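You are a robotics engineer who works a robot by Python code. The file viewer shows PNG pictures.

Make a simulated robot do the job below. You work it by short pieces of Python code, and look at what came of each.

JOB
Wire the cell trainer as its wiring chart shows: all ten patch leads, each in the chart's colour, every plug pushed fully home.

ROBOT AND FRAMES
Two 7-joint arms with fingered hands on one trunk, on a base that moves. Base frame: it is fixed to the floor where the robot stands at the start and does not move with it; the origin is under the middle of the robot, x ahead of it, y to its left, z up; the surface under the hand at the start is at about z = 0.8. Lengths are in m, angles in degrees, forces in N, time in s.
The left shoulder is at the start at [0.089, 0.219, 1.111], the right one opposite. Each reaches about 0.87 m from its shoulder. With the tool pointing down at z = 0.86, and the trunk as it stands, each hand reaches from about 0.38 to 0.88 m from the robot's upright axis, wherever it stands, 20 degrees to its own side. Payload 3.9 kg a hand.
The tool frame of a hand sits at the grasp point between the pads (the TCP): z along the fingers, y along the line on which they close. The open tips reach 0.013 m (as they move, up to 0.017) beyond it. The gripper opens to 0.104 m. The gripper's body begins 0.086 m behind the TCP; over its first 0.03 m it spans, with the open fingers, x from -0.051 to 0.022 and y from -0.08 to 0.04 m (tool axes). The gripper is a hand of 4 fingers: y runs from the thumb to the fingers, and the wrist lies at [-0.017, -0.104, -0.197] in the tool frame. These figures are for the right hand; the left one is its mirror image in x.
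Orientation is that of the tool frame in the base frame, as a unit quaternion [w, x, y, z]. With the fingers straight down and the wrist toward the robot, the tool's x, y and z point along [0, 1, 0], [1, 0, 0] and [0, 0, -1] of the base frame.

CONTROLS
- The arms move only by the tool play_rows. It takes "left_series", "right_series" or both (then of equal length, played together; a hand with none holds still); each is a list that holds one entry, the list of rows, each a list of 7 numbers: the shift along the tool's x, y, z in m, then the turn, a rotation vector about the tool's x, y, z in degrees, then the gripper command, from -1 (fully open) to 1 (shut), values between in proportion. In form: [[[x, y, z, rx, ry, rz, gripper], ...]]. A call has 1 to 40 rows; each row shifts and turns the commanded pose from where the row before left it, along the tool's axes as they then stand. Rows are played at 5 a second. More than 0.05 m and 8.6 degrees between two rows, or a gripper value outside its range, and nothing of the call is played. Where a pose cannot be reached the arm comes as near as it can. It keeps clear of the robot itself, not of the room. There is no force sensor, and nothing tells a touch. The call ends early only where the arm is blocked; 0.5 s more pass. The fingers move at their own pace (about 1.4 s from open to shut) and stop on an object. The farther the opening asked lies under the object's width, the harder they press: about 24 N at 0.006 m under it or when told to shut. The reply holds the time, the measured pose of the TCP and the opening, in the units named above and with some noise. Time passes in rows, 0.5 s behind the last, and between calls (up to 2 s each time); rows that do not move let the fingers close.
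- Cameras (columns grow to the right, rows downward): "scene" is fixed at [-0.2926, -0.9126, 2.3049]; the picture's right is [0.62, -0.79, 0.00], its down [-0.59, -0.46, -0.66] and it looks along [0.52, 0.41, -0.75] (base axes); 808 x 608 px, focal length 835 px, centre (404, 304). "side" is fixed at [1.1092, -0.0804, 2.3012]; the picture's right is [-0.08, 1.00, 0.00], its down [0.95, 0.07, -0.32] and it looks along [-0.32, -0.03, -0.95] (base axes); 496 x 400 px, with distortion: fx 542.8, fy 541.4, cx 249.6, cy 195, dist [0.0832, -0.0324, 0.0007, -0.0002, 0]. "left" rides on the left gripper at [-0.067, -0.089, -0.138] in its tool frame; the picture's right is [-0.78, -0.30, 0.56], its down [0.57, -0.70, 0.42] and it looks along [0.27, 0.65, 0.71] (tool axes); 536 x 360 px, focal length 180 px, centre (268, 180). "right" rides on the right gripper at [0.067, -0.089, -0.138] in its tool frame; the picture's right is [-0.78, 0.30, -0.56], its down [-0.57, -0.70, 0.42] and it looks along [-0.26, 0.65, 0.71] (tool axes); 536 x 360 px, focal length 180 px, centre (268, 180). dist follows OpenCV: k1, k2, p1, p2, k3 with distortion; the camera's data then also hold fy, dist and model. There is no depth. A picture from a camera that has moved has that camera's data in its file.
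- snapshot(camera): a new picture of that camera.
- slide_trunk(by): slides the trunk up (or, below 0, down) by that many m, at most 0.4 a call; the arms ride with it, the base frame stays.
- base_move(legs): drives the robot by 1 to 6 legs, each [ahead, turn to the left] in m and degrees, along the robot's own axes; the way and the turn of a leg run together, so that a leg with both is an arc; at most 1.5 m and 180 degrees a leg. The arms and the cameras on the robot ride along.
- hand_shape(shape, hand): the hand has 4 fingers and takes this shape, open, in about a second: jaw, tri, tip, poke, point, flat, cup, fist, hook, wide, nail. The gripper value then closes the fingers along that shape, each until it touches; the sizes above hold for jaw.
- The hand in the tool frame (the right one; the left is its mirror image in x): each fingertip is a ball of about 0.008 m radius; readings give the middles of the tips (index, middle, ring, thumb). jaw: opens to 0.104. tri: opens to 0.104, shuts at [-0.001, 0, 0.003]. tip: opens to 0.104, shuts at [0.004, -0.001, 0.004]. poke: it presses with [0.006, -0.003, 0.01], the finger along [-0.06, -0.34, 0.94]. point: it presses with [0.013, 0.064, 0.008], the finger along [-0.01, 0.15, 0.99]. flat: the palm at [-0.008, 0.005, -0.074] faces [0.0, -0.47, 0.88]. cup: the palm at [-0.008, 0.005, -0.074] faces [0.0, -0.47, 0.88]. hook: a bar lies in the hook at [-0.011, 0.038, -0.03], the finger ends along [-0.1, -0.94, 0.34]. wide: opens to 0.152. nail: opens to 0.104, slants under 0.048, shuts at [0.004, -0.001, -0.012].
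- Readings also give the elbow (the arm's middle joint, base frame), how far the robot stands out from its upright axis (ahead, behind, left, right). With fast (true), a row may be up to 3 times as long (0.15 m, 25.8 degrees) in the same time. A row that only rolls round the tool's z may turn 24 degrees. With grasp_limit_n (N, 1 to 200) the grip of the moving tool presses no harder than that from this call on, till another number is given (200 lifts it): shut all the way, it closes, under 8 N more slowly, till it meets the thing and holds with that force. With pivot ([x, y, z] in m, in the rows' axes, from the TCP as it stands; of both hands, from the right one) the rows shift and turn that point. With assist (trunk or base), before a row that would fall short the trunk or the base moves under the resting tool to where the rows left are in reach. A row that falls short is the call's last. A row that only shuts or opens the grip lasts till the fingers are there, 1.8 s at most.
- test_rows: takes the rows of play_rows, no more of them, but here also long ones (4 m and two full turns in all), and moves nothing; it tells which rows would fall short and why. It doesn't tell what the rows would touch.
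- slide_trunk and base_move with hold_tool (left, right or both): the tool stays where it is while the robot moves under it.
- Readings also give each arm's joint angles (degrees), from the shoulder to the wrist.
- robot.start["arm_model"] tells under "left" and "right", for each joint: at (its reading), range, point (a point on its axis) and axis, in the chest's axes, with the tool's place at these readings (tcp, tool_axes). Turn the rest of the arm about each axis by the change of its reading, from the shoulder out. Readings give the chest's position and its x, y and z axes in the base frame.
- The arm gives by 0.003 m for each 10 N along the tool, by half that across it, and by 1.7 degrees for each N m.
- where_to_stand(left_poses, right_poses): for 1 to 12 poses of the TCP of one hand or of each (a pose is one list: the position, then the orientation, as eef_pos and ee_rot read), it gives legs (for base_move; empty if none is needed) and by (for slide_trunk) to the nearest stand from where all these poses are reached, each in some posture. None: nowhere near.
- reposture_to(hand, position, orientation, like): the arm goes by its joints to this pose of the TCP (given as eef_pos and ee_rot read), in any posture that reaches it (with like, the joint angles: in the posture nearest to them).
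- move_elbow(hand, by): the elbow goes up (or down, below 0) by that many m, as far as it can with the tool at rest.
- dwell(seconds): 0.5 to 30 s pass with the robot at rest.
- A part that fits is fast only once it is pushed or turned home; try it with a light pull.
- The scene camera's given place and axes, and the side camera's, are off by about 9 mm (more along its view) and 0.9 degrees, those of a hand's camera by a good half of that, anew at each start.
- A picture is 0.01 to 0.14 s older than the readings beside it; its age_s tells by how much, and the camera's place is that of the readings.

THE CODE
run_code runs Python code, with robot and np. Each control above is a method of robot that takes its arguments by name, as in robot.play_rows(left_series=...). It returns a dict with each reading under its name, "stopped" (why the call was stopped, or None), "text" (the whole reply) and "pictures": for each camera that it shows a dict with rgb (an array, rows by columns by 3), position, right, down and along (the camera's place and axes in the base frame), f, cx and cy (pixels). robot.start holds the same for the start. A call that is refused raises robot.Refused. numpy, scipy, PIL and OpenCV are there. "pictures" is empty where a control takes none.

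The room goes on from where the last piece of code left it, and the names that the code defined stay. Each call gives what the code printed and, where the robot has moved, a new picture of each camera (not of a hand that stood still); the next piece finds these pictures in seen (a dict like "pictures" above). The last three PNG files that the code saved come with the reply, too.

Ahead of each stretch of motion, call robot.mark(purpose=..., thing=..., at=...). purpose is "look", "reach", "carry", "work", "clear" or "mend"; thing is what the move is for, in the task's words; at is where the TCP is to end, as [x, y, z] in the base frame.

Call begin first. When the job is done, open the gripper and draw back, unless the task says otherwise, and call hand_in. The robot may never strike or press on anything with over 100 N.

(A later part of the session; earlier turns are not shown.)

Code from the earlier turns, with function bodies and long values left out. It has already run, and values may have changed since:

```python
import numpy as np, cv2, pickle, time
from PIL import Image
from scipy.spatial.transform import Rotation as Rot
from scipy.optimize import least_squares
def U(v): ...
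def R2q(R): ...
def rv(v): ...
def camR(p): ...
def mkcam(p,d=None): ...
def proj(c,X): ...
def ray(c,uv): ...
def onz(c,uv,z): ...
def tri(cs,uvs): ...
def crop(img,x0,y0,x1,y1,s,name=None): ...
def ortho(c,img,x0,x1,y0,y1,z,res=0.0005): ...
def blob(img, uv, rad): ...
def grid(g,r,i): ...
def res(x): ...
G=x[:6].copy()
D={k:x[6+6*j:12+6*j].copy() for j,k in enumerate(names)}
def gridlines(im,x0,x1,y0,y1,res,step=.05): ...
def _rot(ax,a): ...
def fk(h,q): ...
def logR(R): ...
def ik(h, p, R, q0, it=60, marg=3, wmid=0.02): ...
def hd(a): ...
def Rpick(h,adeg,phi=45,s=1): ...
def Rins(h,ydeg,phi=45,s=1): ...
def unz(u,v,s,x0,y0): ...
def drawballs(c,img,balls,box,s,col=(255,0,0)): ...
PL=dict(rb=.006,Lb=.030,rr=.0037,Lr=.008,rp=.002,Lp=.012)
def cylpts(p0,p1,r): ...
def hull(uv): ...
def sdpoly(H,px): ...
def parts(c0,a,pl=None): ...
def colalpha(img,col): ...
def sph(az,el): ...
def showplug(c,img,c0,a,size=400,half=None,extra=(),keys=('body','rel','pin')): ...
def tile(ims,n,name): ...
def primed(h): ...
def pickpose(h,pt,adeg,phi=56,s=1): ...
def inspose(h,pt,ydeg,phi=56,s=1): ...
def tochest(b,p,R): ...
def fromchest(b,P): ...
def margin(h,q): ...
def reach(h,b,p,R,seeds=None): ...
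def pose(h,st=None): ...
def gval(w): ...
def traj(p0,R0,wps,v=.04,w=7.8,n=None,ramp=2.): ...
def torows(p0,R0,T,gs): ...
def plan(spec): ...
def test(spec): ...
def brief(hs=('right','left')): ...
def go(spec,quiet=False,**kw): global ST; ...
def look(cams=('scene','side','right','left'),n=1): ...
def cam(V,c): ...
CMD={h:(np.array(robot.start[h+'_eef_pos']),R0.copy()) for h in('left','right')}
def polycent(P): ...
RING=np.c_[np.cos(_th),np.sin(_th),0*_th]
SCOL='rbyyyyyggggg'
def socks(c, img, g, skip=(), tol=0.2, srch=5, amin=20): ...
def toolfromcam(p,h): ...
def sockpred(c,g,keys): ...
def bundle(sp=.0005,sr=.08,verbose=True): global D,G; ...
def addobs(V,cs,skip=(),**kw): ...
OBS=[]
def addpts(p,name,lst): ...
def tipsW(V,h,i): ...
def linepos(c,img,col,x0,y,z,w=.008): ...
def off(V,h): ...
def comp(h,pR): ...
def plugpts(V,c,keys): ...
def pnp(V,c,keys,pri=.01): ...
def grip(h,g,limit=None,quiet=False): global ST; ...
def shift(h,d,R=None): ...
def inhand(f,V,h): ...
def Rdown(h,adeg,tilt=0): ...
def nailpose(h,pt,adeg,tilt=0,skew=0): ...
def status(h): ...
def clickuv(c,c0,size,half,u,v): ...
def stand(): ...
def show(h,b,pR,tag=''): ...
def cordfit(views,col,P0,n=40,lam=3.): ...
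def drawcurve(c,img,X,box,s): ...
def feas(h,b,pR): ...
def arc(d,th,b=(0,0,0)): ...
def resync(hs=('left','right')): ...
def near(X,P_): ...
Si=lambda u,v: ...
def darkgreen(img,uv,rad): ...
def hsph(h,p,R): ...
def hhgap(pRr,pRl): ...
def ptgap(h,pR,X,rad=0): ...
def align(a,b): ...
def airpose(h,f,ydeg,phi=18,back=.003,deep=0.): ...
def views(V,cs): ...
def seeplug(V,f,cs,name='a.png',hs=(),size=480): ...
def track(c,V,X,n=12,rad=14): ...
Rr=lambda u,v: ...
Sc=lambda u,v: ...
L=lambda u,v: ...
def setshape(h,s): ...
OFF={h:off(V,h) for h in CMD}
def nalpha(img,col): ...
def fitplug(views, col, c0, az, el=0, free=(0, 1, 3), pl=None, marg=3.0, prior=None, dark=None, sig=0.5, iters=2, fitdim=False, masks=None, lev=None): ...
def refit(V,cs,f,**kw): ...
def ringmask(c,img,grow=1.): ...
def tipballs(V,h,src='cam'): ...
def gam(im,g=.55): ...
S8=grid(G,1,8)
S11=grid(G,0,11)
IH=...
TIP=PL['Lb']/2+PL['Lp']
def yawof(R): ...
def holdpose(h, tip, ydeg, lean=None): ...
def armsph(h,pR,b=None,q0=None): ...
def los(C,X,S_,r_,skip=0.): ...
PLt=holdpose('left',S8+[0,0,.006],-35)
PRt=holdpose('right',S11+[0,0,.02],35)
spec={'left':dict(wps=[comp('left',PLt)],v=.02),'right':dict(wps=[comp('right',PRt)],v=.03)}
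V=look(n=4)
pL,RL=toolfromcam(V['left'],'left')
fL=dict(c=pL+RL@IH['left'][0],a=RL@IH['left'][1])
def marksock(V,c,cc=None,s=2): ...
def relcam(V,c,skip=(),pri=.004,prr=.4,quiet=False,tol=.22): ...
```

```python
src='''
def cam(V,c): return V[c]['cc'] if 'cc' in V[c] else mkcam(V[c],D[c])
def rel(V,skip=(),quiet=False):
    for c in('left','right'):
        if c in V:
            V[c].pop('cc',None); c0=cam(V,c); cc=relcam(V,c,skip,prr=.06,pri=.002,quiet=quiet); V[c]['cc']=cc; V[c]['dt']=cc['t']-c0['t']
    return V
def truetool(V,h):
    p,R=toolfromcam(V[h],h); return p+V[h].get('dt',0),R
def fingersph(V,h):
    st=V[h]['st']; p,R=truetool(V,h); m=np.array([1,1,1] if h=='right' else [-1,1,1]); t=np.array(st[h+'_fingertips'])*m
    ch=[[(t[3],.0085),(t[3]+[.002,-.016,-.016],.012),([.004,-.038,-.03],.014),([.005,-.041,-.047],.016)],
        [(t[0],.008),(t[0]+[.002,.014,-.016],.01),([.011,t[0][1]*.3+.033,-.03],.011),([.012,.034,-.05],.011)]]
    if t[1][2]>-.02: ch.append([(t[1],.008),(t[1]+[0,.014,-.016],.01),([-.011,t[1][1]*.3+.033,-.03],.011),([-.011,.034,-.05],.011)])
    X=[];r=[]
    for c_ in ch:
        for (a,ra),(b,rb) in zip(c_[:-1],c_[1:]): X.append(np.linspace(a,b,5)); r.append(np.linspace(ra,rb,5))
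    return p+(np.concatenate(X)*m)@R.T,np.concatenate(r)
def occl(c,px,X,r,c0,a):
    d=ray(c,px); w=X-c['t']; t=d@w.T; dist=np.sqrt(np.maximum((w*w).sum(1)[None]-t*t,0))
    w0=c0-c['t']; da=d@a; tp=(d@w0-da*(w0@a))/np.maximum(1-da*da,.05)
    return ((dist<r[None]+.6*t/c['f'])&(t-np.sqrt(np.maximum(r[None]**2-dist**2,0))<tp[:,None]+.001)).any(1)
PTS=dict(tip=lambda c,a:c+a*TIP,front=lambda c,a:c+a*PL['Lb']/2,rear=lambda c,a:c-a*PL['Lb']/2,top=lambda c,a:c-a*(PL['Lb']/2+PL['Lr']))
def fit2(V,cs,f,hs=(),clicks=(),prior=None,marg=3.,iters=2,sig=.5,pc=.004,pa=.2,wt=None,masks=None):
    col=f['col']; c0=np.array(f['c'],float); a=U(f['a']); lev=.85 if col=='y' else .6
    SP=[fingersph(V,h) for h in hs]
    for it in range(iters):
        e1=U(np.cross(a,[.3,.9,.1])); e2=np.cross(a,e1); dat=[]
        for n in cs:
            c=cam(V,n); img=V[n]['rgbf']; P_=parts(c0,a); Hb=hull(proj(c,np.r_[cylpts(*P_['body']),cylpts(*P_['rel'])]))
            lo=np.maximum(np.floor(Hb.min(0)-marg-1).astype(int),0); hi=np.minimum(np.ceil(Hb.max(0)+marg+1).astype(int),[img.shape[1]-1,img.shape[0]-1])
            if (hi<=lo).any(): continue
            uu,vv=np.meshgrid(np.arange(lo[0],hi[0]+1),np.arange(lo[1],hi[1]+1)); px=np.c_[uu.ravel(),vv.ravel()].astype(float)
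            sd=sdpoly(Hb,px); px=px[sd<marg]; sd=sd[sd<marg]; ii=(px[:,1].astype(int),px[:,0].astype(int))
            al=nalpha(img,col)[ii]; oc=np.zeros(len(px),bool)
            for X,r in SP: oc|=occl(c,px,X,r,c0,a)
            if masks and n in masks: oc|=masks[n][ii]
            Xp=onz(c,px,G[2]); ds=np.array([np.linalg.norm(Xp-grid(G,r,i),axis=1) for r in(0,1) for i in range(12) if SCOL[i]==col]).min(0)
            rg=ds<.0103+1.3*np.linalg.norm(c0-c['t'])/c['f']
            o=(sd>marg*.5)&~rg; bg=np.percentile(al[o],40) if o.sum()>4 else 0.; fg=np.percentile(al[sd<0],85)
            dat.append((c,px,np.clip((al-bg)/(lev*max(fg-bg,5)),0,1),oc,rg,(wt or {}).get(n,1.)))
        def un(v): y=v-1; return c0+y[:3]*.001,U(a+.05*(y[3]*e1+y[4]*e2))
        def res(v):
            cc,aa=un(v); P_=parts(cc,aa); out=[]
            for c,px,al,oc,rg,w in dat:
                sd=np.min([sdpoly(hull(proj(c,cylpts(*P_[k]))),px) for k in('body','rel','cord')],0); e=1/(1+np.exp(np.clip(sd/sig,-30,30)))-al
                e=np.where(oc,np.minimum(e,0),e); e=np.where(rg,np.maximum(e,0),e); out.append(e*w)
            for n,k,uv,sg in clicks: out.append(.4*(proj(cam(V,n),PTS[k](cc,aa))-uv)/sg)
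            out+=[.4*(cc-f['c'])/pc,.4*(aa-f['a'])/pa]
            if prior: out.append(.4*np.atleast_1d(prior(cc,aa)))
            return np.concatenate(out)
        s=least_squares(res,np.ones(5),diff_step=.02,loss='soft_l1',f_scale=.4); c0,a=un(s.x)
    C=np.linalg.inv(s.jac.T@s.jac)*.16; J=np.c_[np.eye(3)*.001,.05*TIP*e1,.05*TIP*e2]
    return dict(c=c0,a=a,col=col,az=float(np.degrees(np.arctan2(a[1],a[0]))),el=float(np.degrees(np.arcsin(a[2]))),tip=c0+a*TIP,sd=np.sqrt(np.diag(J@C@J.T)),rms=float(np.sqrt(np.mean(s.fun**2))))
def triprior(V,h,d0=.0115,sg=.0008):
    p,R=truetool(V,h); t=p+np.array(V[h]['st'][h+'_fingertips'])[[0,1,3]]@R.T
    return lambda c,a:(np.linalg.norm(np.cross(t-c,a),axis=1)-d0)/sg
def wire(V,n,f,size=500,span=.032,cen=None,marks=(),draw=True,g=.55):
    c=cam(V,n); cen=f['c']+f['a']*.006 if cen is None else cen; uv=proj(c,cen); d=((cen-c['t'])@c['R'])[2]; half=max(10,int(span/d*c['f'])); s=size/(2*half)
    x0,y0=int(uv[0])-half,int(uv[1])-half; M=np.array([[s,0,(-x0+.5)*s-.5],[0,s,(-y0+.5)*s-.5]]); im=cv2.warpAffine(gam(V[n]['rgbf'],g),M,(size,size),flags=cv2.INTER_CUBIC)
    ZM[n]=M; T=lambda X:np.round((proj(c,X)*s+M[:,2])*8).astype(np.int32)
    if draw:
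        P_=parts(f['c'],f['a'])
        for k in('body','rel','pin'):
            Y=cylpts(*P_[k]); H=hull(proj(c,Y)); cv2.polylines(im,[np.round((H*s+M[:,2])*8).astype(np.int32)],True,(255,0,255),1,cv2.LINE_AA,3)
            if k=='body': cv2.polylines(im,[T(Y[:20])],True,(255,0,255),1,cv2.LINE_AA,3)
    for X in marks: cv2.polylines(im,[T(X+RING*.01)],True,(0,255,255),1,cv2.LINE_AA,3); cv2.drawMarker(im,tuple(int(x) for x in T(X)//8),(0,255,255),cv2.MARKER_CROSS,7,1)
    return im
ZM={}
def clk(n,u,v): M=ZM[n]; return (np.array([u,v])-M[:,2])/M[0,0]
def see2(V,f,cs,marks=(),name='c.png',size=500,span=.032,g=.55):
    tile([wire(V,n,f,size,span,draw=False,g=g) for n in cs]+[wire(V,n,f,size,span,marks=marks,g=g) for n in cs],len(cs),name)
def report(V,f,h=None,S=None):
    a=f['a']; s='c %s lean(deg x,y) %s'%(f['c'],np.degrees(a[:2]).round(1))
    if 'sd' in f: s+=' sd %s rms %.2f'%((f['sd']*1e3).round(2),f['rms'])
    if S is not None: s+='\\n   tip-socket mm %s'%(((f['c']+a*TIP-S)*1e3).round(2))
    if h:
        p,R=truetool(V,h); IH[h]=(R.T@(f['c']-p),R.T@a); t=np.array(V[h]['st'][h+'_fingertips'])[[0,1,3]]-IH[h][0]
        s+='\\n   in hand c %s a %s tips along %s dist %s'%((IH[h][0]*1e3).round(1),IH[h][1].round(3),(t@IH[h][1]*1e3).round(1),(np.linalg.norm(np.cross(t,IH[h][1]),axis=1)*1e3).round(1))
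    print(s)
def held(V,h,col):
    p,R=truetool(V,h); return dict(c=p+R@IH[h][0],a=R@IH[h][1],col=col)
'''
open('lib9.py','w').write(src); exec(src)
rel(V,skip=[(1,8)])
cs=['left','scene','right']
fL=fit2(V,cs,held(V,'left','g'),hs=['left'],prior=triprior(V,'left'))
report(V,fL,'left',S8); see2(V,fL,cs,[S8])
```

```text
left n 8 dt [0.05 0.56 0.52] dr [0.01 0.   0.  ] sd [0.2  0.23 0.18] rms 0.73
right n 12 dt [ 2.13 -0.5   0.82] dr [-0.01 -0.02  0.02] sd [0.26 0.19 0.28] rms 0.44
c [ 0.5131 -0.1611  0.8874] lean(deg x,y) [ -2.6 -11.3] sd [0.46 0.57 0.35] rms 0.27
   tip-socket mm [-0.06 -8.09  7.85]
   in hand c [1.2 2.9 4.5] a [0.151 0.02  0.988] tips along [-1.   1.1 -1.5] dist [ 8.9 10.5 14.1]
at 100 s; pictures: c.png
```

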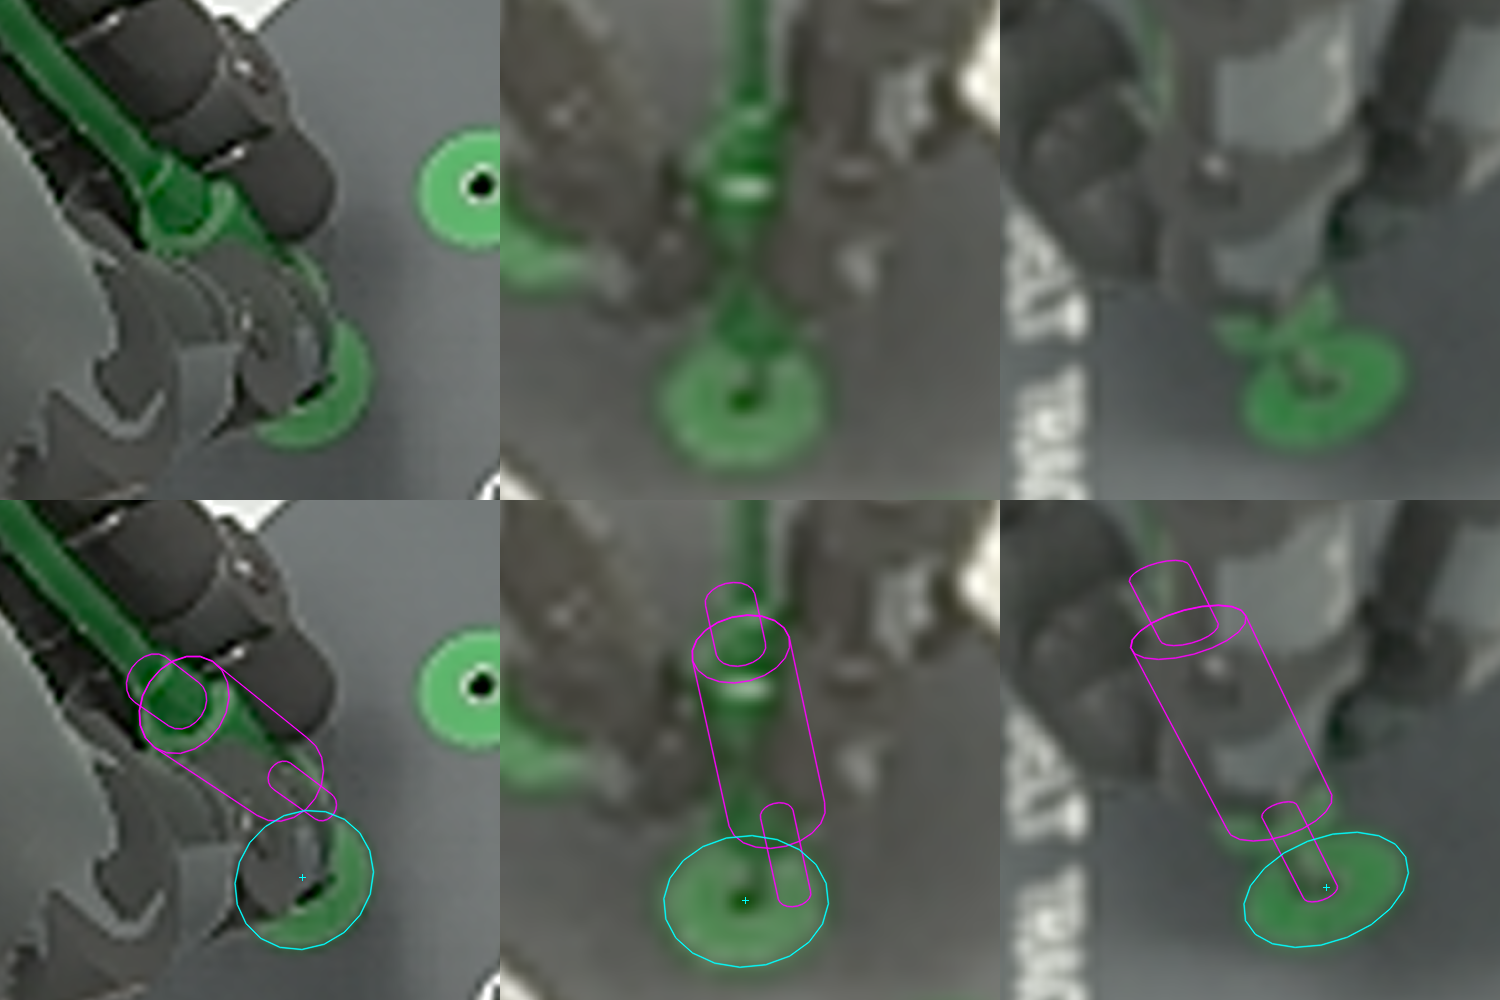

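```python
fR=fit2(V,['left','right','scene'],held(V,'right','g'),hs=['right'],pa=.3)
report(V,fR,'right',S11); see2(V,fR,['right','scene','left'],[S11],'a.png')
V8=look(('left','scene','right'),n=12); rel(V8,skip=[(1,8)])
tile([wire(V8,n,fL,750,.022,cen=S8+[0,0,.022],draw=False,g=.45) for n in ('left','scene')],2,'b.png')
```

```text
c [ 0.5989 -0.2884  0.9016] lean(deg x,y) [-2.9  5.9] sd [0.39 0.42 0.35] rms 0.22
   tip-socket mm [-1.11  1.32 21.66]
   in hand c [ 6.2 -2.   9. ] a [-0.421 -0.028  0.906] tips along [ -4.9 -52.8  -2.7] dist [ 9.1 43.6 13.5]
left n 8 dt [0.05 0.56 0.52] dr [0.01 0.   0.  ] sd [0.2  0.23 0.18] rms 0.73
right n 12 dt [ 2.13 -0.5   0.82] dr [-0.01 -0.02  0.02] sd [0.26 0.19 0.28] rms 0.44
at 100 s; pictures: a.png, b.png
```

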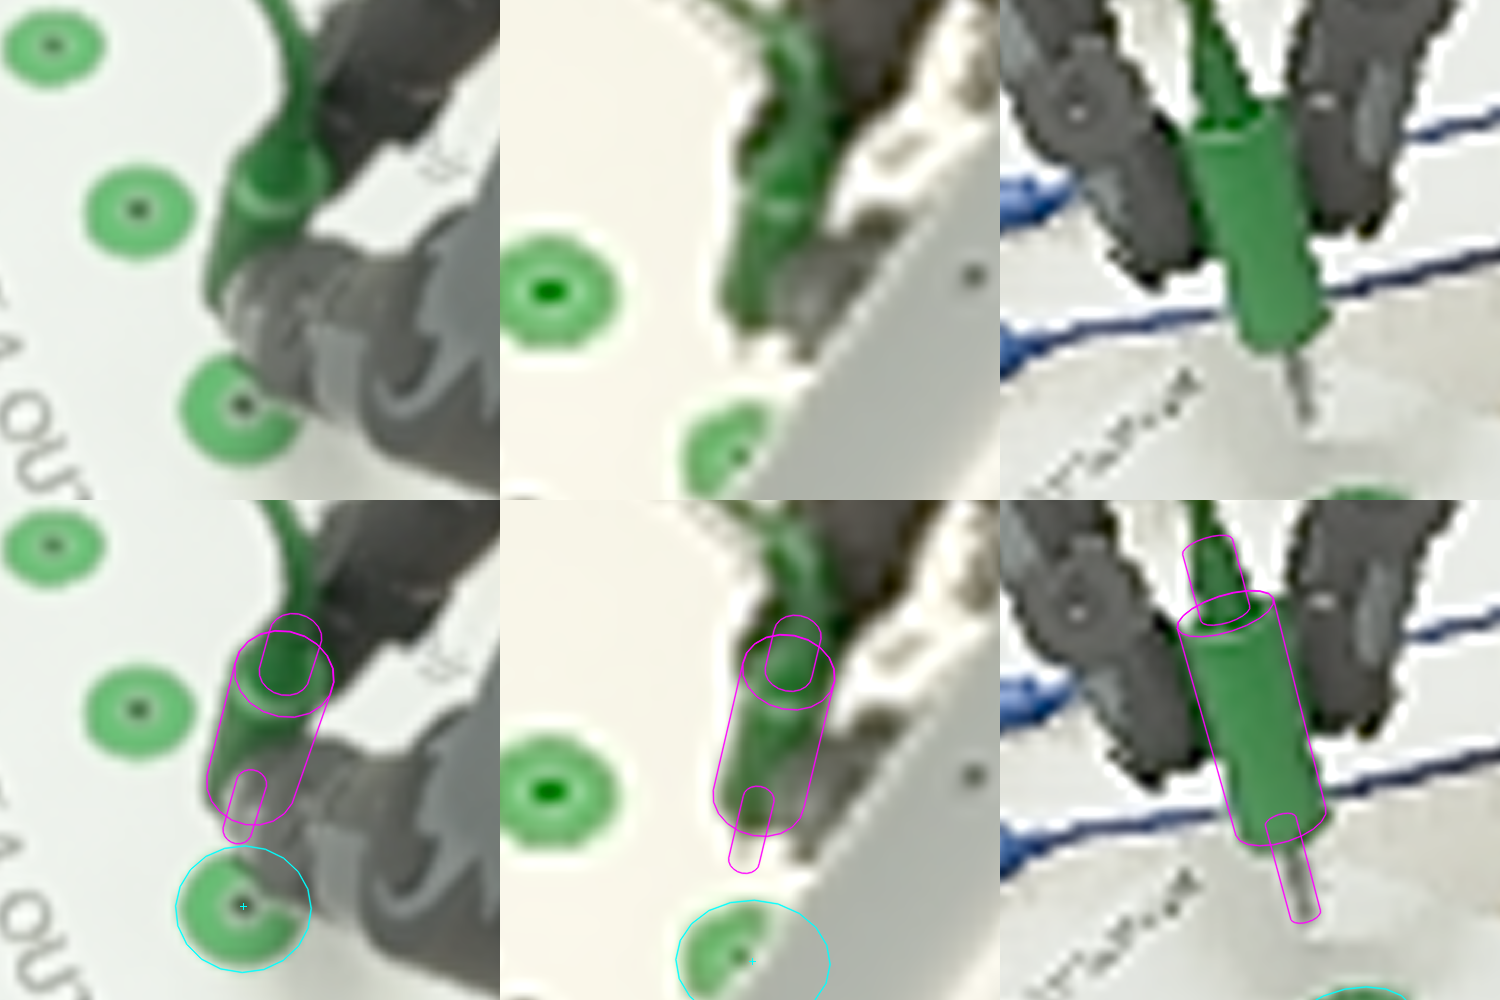

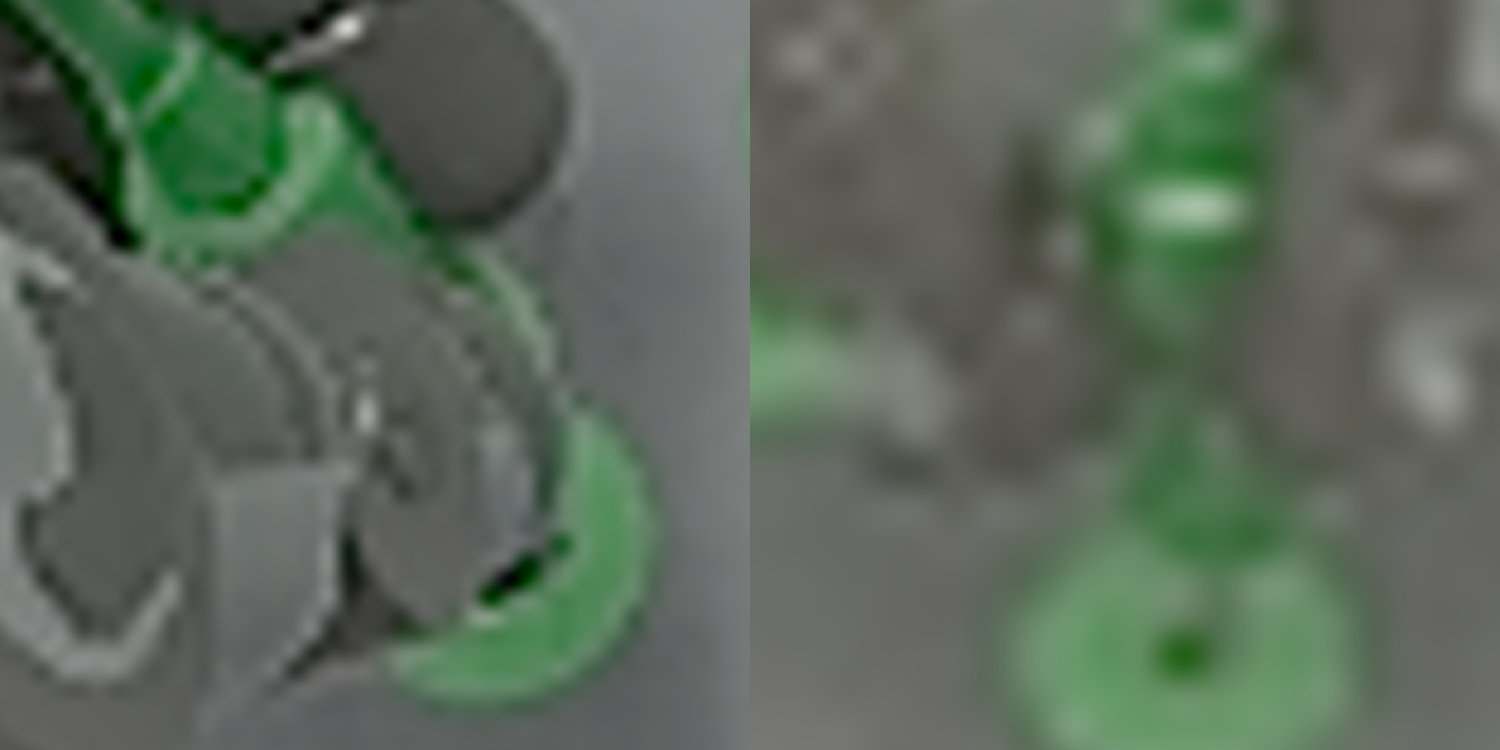

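```python
src=open('lib9.py').read()
src=src.replace("            dat.append((c,px,np.clip((al-bg)/(lev*max(fg-bg,5)),0,1),oc,rg,","            if n in hs: rg=rg|oc\n            dat.append((c,px,np.clip((al-bg)/(lev*max(fg-bg,5)),0,1),oc,rg,")
open('lib9.py','w').write(src); Zs=dict(ZM); exec(src); ZM.update(Zs)
cl=[('scene','tip',clk('scene',474,628),.6),('scene','front',clk('scene',455,515),.6),('left','rear',clk('left',232,165),.5)]
wire(V,'right',fL,500); cl+=[('right','tip',clk('right',312,376),.7)]
IH['left']=(np.array([.0015,-.0005,.0052]),U([.33,-.05,.94]))
for clks in ([],cl):
    fL2=fit2(V,cs,held(V,'left','g'),hs=['left'],prior=triprior(V,'left'),clicks=clks); report(V,fL2,None,S8)
report(V,fL2,'left',S8); see2(V,fL2,cs,[S8])
```

```text
c [ 0.5132 -0.161   0.8873] lean(deg x,y) [ -2.6 -11.1] sd [0.5  0.62 0.37] rms 0.27
   tip-socket mm [ 0.03 -7.83  7.72]
c [ 0.5127 -0.1604  0.8866] lean(deg x,y) [-3.9 -8.2] sd [0.42 0.49 0.35] rms 0.28
   tip-socket mm [-1.11 -5.94  6.76]
c [ 0.5127 -0.1604  0.8866] lean(deg x,y) [-3.9 -8.2] sd [0.42 0.49 0.35] rms 0.28
   tip-socket mm [-1.11 -5.94  6.76]
   in hand c [1.7 2.1 5.2] a [ 0.183 -0.029  0.983] tips along [-2.3  0.3 -1.6] dist [ 9.6 10.6 13.4]
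at 100 s; pictures: c.png
```

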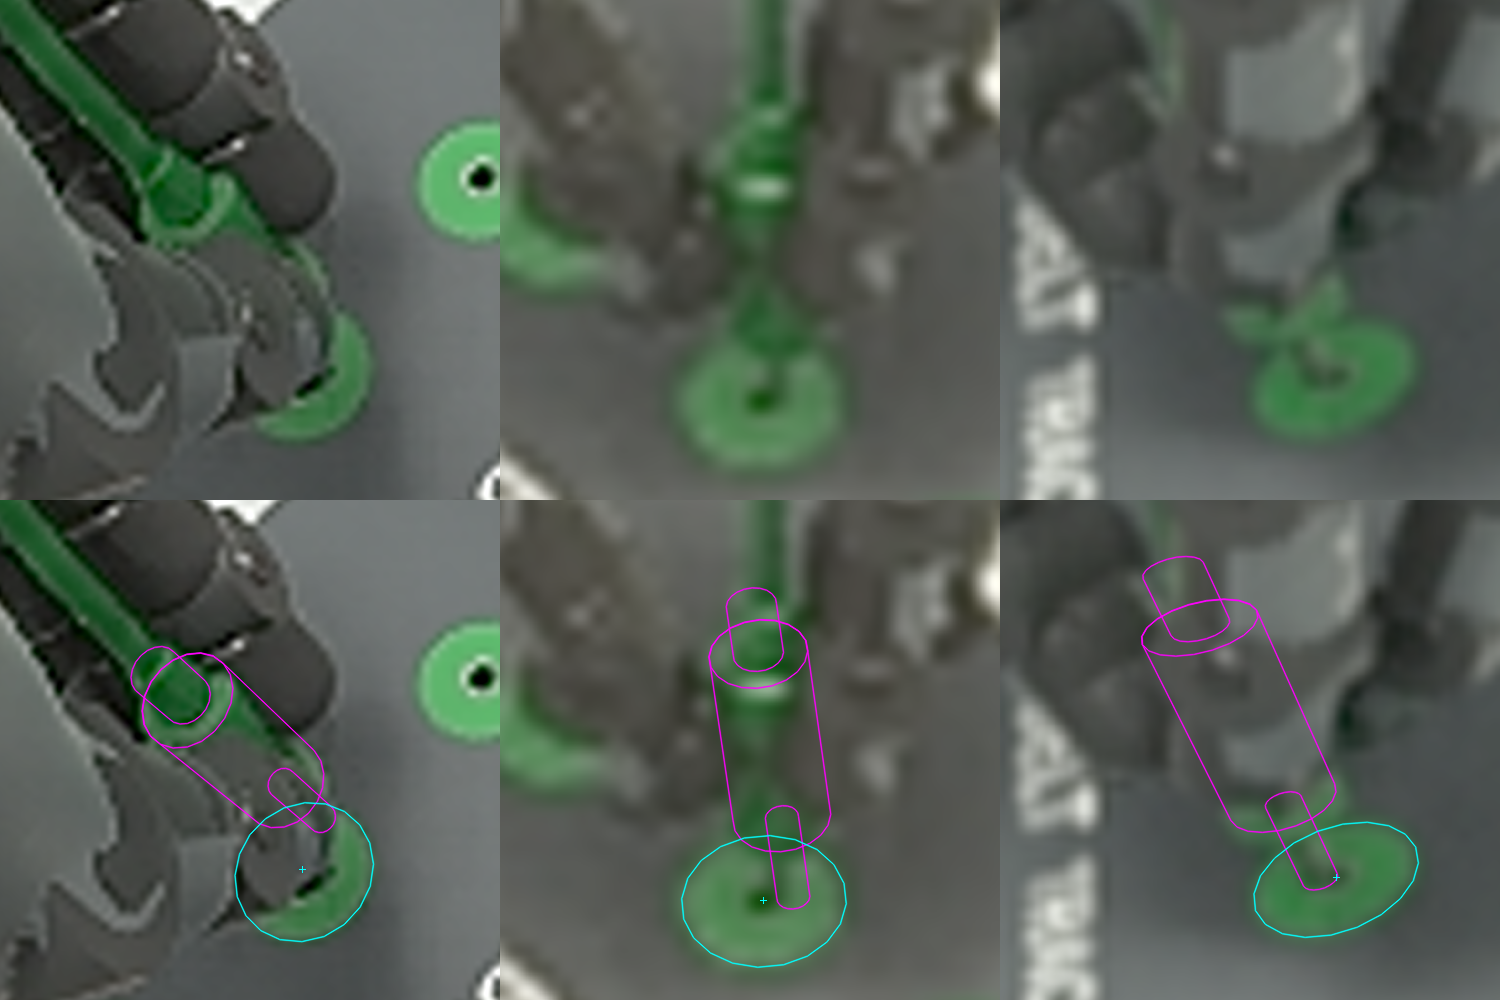

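```python
fL3=fit2(V,cs,held(V,'left','g'),hs=['left'],prior=triprior(V,'left'),clicks=cl,wt={'left':.25,'scene':.7,'right':.7}); report(V,fL3,'left',S8)
def setoff(V,hs=('left','right')):
    for h in hs:
        p,R=truetool(V,h); OFF[h]=(p-CMD[h][0],R@CMD[h][1].T)
setoff(V)
PLt=holdpose('left',S8+[0,0,.005],-8)
print(hhgap(CMD['right'],PLt)); show('left',stand(),PLt)
robot.mark(purpose='carry',thing='green plug over TRACK',at=[float(x) for x in PLt[0]])
go({'left':dict(wps=[comp('left',PLt)],v=.02,w=6)})
V=rel(look(n=4),skip=[(1,8)])
fL=fit2(V,cs,held(V,'left','g'),hs=['left'],prior=triprior(V,'left'),wt={'left':.5})
report(V,fL,'left',S8); see2(V,fL,cs,[S8])
```

```text
c [ 0.5127 -0.1599  0.8837] lean(deg x,y) [-3.3 -3.9] sd [0.53 0.94 0.59] rms 0.15
   tip-socket mm [-0.74 -3.39  3.65]
   in hand c [3.1 1.8 7.7] a [ 0.25  -0.063  0.966] tips along [-5.8 -2.1 -4. ] dist [10.1 10.1 13.3]
(0.114, (0, 2))
 left ([48.0, 31.0, -78.0, 113.0, 10.0, -76.0, 101.0], 'el', [0.38, 0.27, 1.07])
6 rows
left pos [ 0.5095 -0.1593  0.8935] err mm [-0.8  1.  -0.5] deg [-0.08  0.11  0.18] w 0.0 q [52.4, 32.3, -81.5, 113.5, 12.2, -75.7, 104.5] el [0.4  0.27 1.09]
   tips [[-0.0067, 0.0047, 0.0045], [0.0104, 0.0081, 0.0041], [0.0296, -0.0038, -0.0646], [0.0, -0.0102, 0.0026]]
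clock 102.1 chest [0.0366, 0.0034, 1.2268] base [0.0385, 0.0021, -8.2]
left n 10 dt [-0.85 -0.63  0.22] dr [ 0.01  0.01 -0.14] sd [0.18 0.24 0.18] rms 1.71
right n 12 dt [ 2.21 -0.56  0.88] dr [-0.01 -0.02  0.02] sd [0.26 0.19 0.28] rms 0.45
c [ 0.5116 -0.1603  0.8861] lean(deg x,y) [-4.8 -8.7] sd [0.39 0.74 0.45] rms 0.15
   tip-socket mm [-2.6  -6.01  6.31]
   in hand c [1.3 1.8 7.3] a [ 0.086 -0.121  0.989] tips along [-3.8 -3.1 -3.3] dist [ 8.1 11.1 12.5]
at 102 s; pictures: scene, left, side, c.png
```

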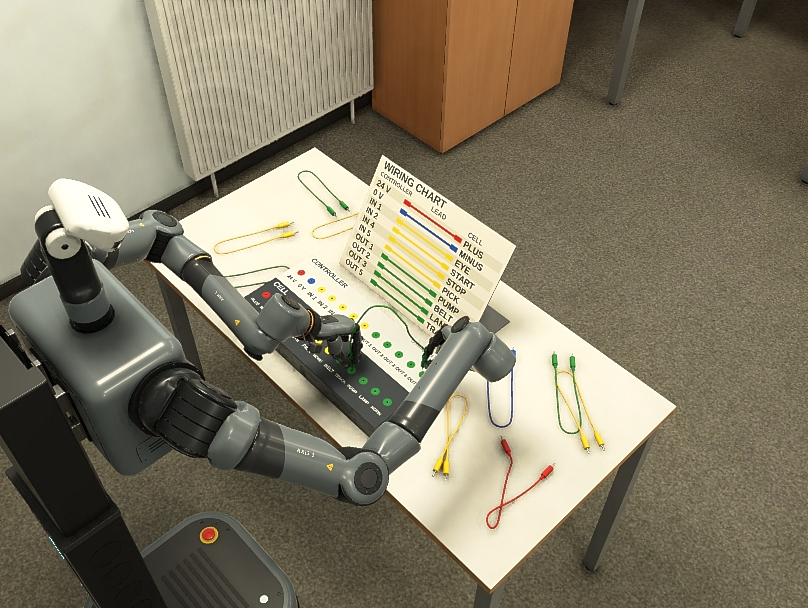

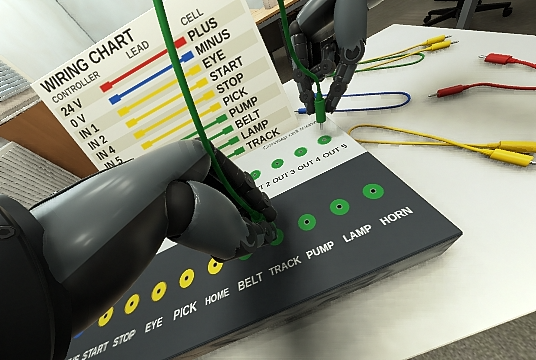

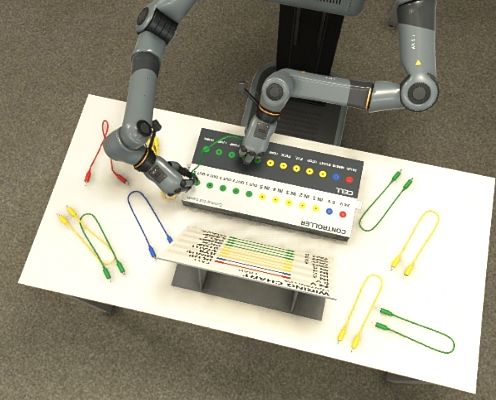

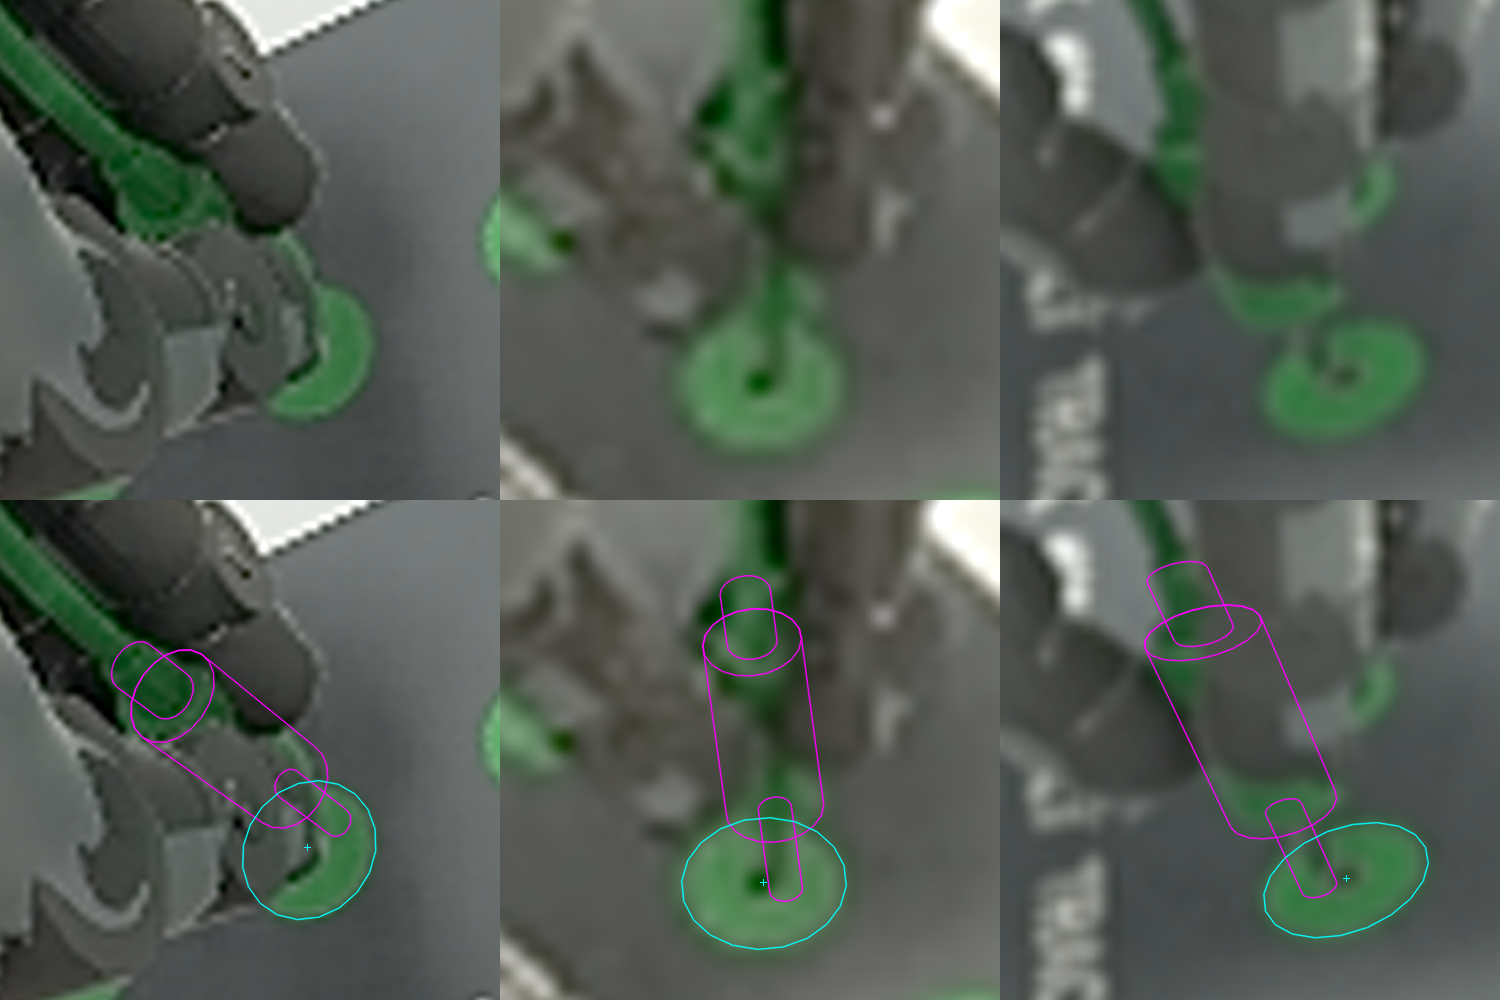

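```python
fR=fit2(V,['left','right'],held(V,'right','g'),hs=['right'],pa=.3); report(V,fR,'right',S11)
tile([wire(V,'left',fR,700,.026,draw=False,g=.8),wire(V,'left',fR,700,.026,g=.8)],2,'a.png')
tile([wire(V,n,fL,700,.026,cen=S8+[0,0,.025],draw=False,g=.5) for n in ('left','right','scene','side')],2,'b.png')
```

```text
c [ 0.5985 -0.2887  0.9013] lean(deg x,y) [-2.4  6.6] sd [0.39 0.37 0.33] rms 0.22
   tip-socket mm [-1.19  1.31 21.31]
   in hand c [ 6.  -2.6  9.4] a [-0.417 -0.013  0.909] tips along [ -3.9 -53.5  -4.1] dist [ 9.7 43.3 13.7]
at 102 s; pictures: a.png, b.png
```

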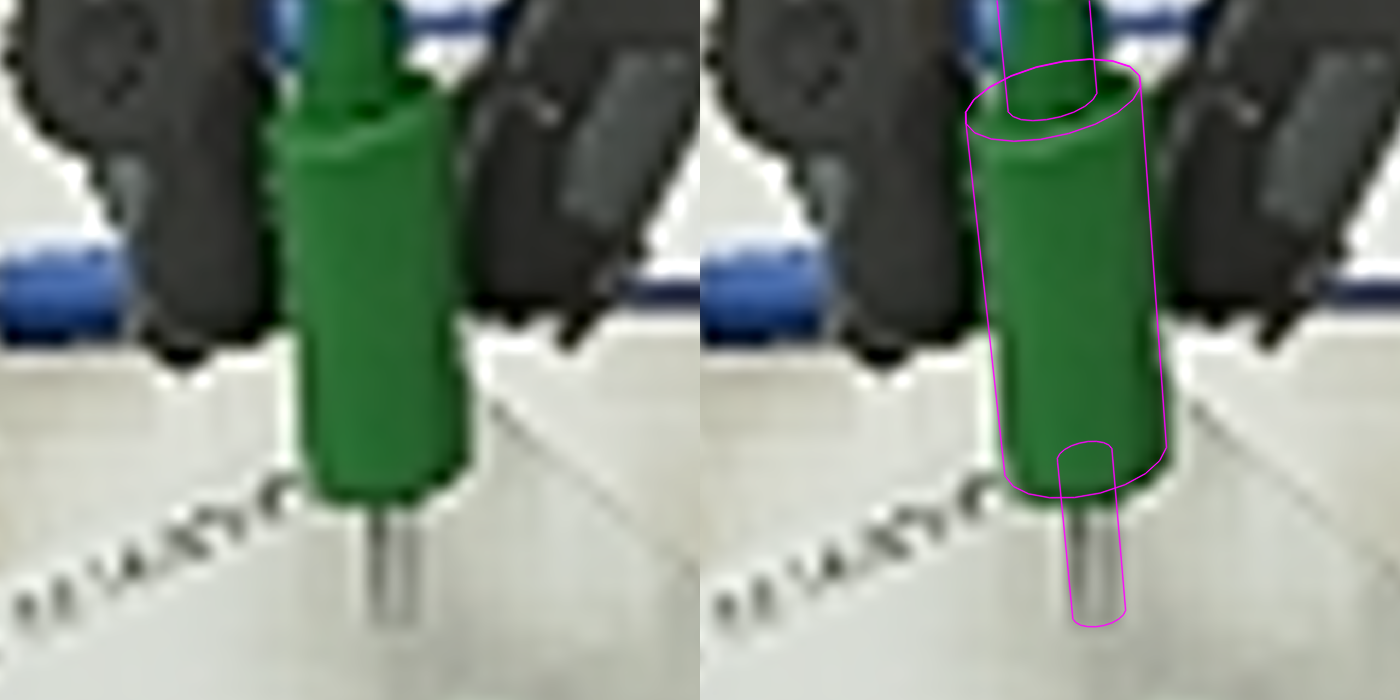

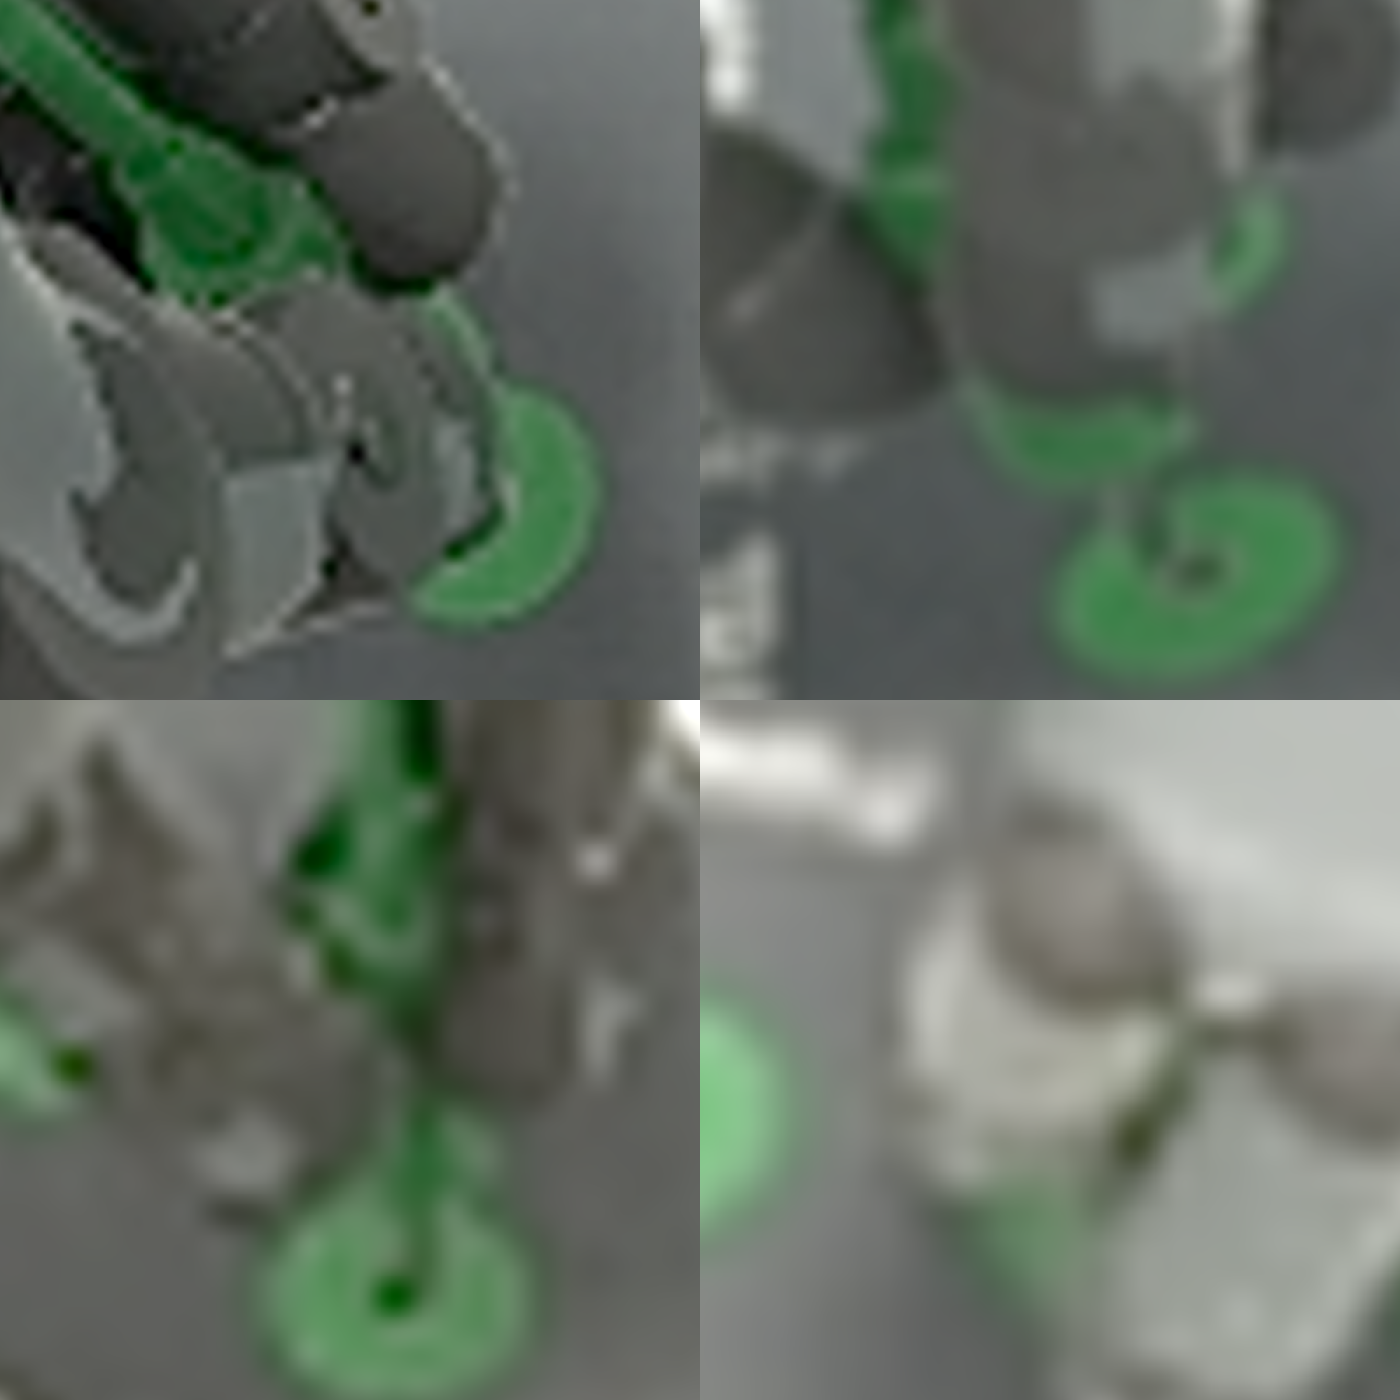

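```python
cl=[('right','tip',clk('right',452,552),.5),('scene','tip',clk('scene',425,575),.6),('left','rear',clk('left',220,235),.5)]
fL=fit2(V,cs,fL,hs=['left'],prior=triprior(V,'left',.011,.0012),clicks=cl,wt={'left':.7}); report(V,fL,'left',S8)
setoff(V)
PLt=holdpose('left',S8+[0,0,.004],-5)
robot.mark(purpose='carry',thing='green plug over TRACK',at=[float(x) for x in PLt[0]])
go({'left':dict(wps=[comp('left',PLt)],v=.01,w=6)})
V=rel(look(n=4),skip=[(1,8)])
fL=fit2(V,cs,held(V,'left','g'),hs=['left'],prior=triprior(V,'left',.011,.0012),wt={'left':.7})
report(V,fL,'left',S8); see2(V,fL,cs,[S8],span=.028)
```

```text
c [ 0.5117 -0.1599  0.8863] lean(deg x,y) [-4.8 -8.2] sd [0.33 0.56 0.39] rms 0.16
   tip-socket mm [-2.52 -5.42  6.46]
   in hand c [1.6 1.9 7. ] a [ 0.096 -0.122  0.988] tips along [-3.6 -2.8 -3. ] dist [ 8.3 10.8 12.6]
3 rows
left pos [ 0.51   -0.1607  0.8911] err mm [-0.  -0.7 -0.6] deg [-0.06 -0.28  0.  ] w 0.0 q [56.1, 26.5, -85.2, 109.8, 11.2, -86.7, 105.3] el [0.41 0.24 1.09]
   tips [[-0.0067, 0.0047, 0.0045], [0.0104, 0.0081, 0.0041], [0.0296, -0.0038, -0.0646], [0.0, -0.0102, 0.0026]]
clock 103.1 chest [0.0366, 0.0034, 1.2272] base [0.0385, 0.0021, -8.2]
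left n 13 dt [-0.21 -0.19  0.71] dr [-0.01 -0.01 -0.01] sd [0.16 0.16 0.2 ] rms 0.55
right n 13 dt [ 2.23 -0.57  0.96] dr [-0.   -0.01  0.01] sd [0.25 0.18 0.28] rms 0.49
c [ 0.5132 -0.1594  0.8852] lean(deg x,y) [-0.9 -2.5] sd [0.51 0.65 0.4 ] rms 0.15
   tip-socket mm [ 0.8  -2.18  5.04]
   in hand c [1.2 1.9 5.9] a [ 0.052 -0.141  0.989] tips along [-2.2 -2.2 -1.6] dist [ 8.2 11.  12.5]
at 103 s; pictures: scene, left, side, c.png
```

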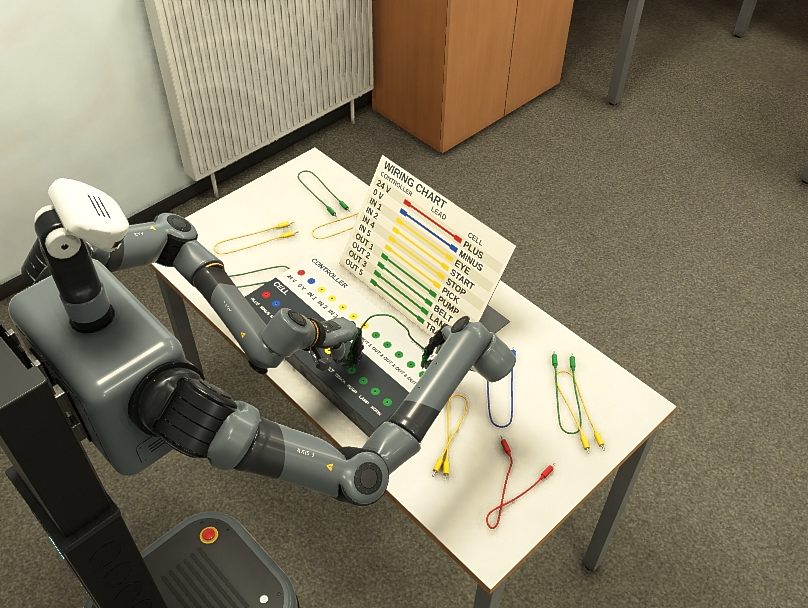

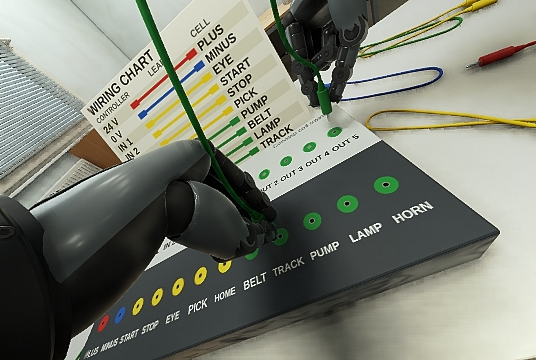

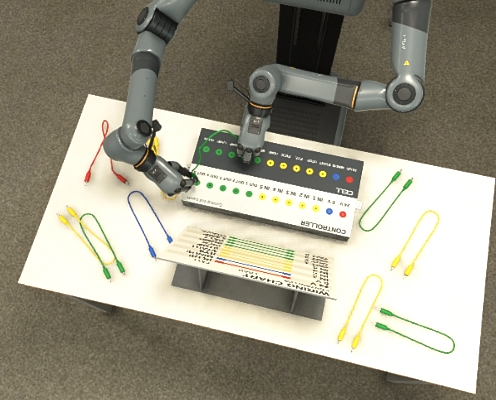

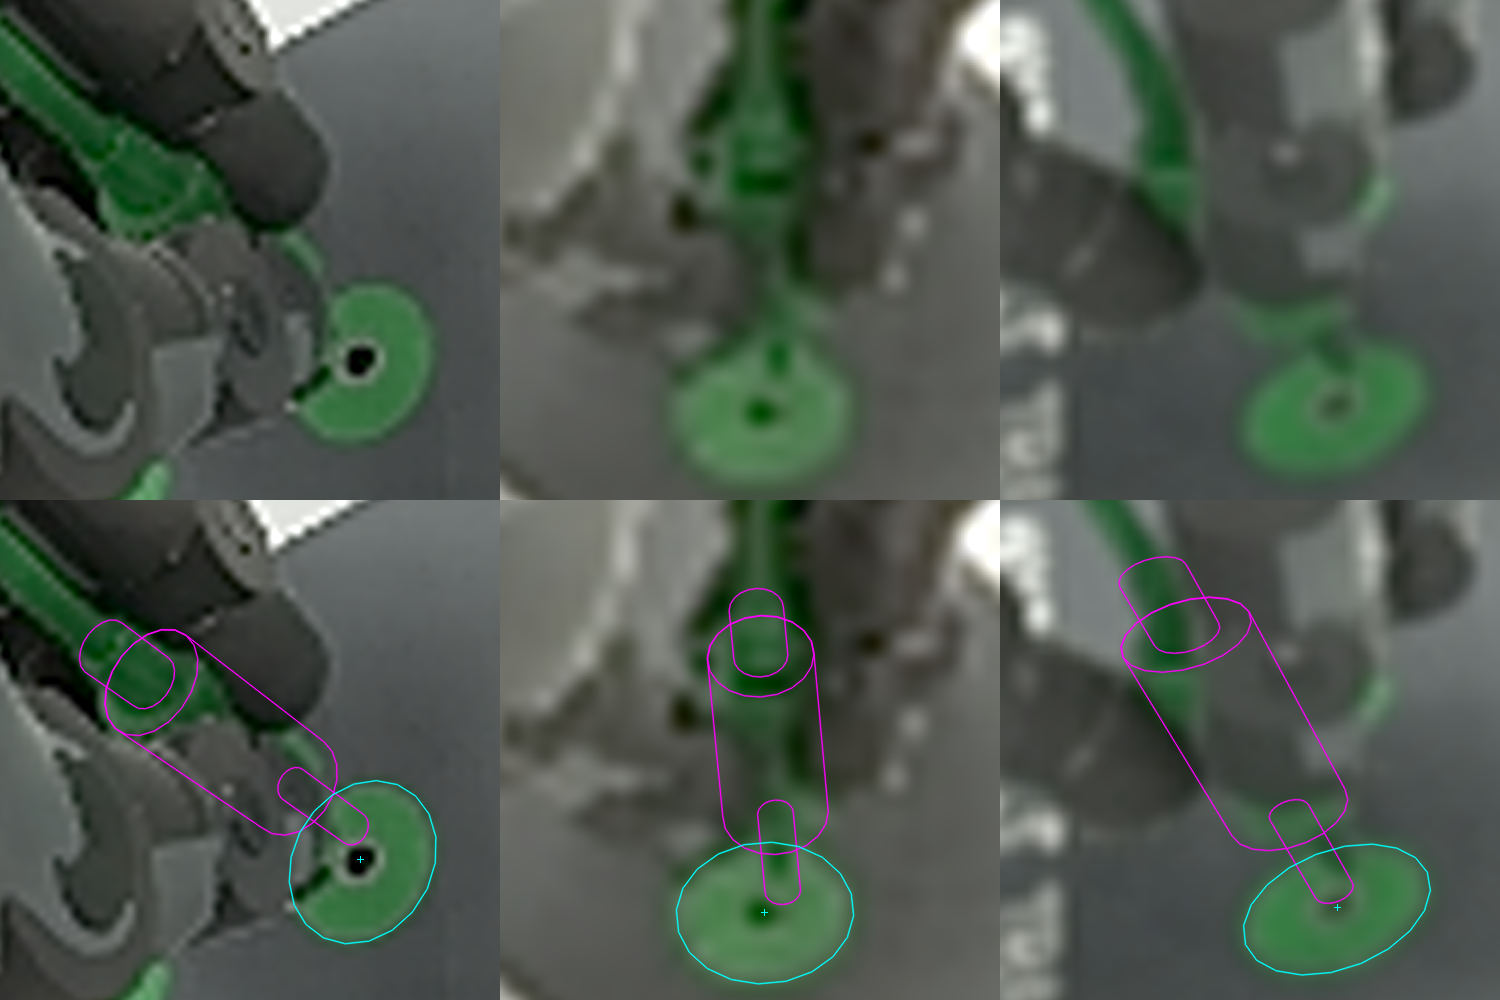

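```python
V=rel(look(n=10),skip=[(1,8)],quiet=True)
def boost(im): 
    lo,hi=np.percentile(im,1),np.percentile(im,99.5); return np.clip((im.astype(float)-lo)/(hi-lo)*255,0,255).astype(np.uint8)
ims=[boost(wire(V,n,fL,500,.016,cen=S8+[0,0,.010],draw=False,g=.7)) for n in cs]
tile(ims+[np.repeat(boost(i[...,1:2]),3,2) for i in ims],3,'a.png')
```

```text
at 103 s; pictures: a.png
```

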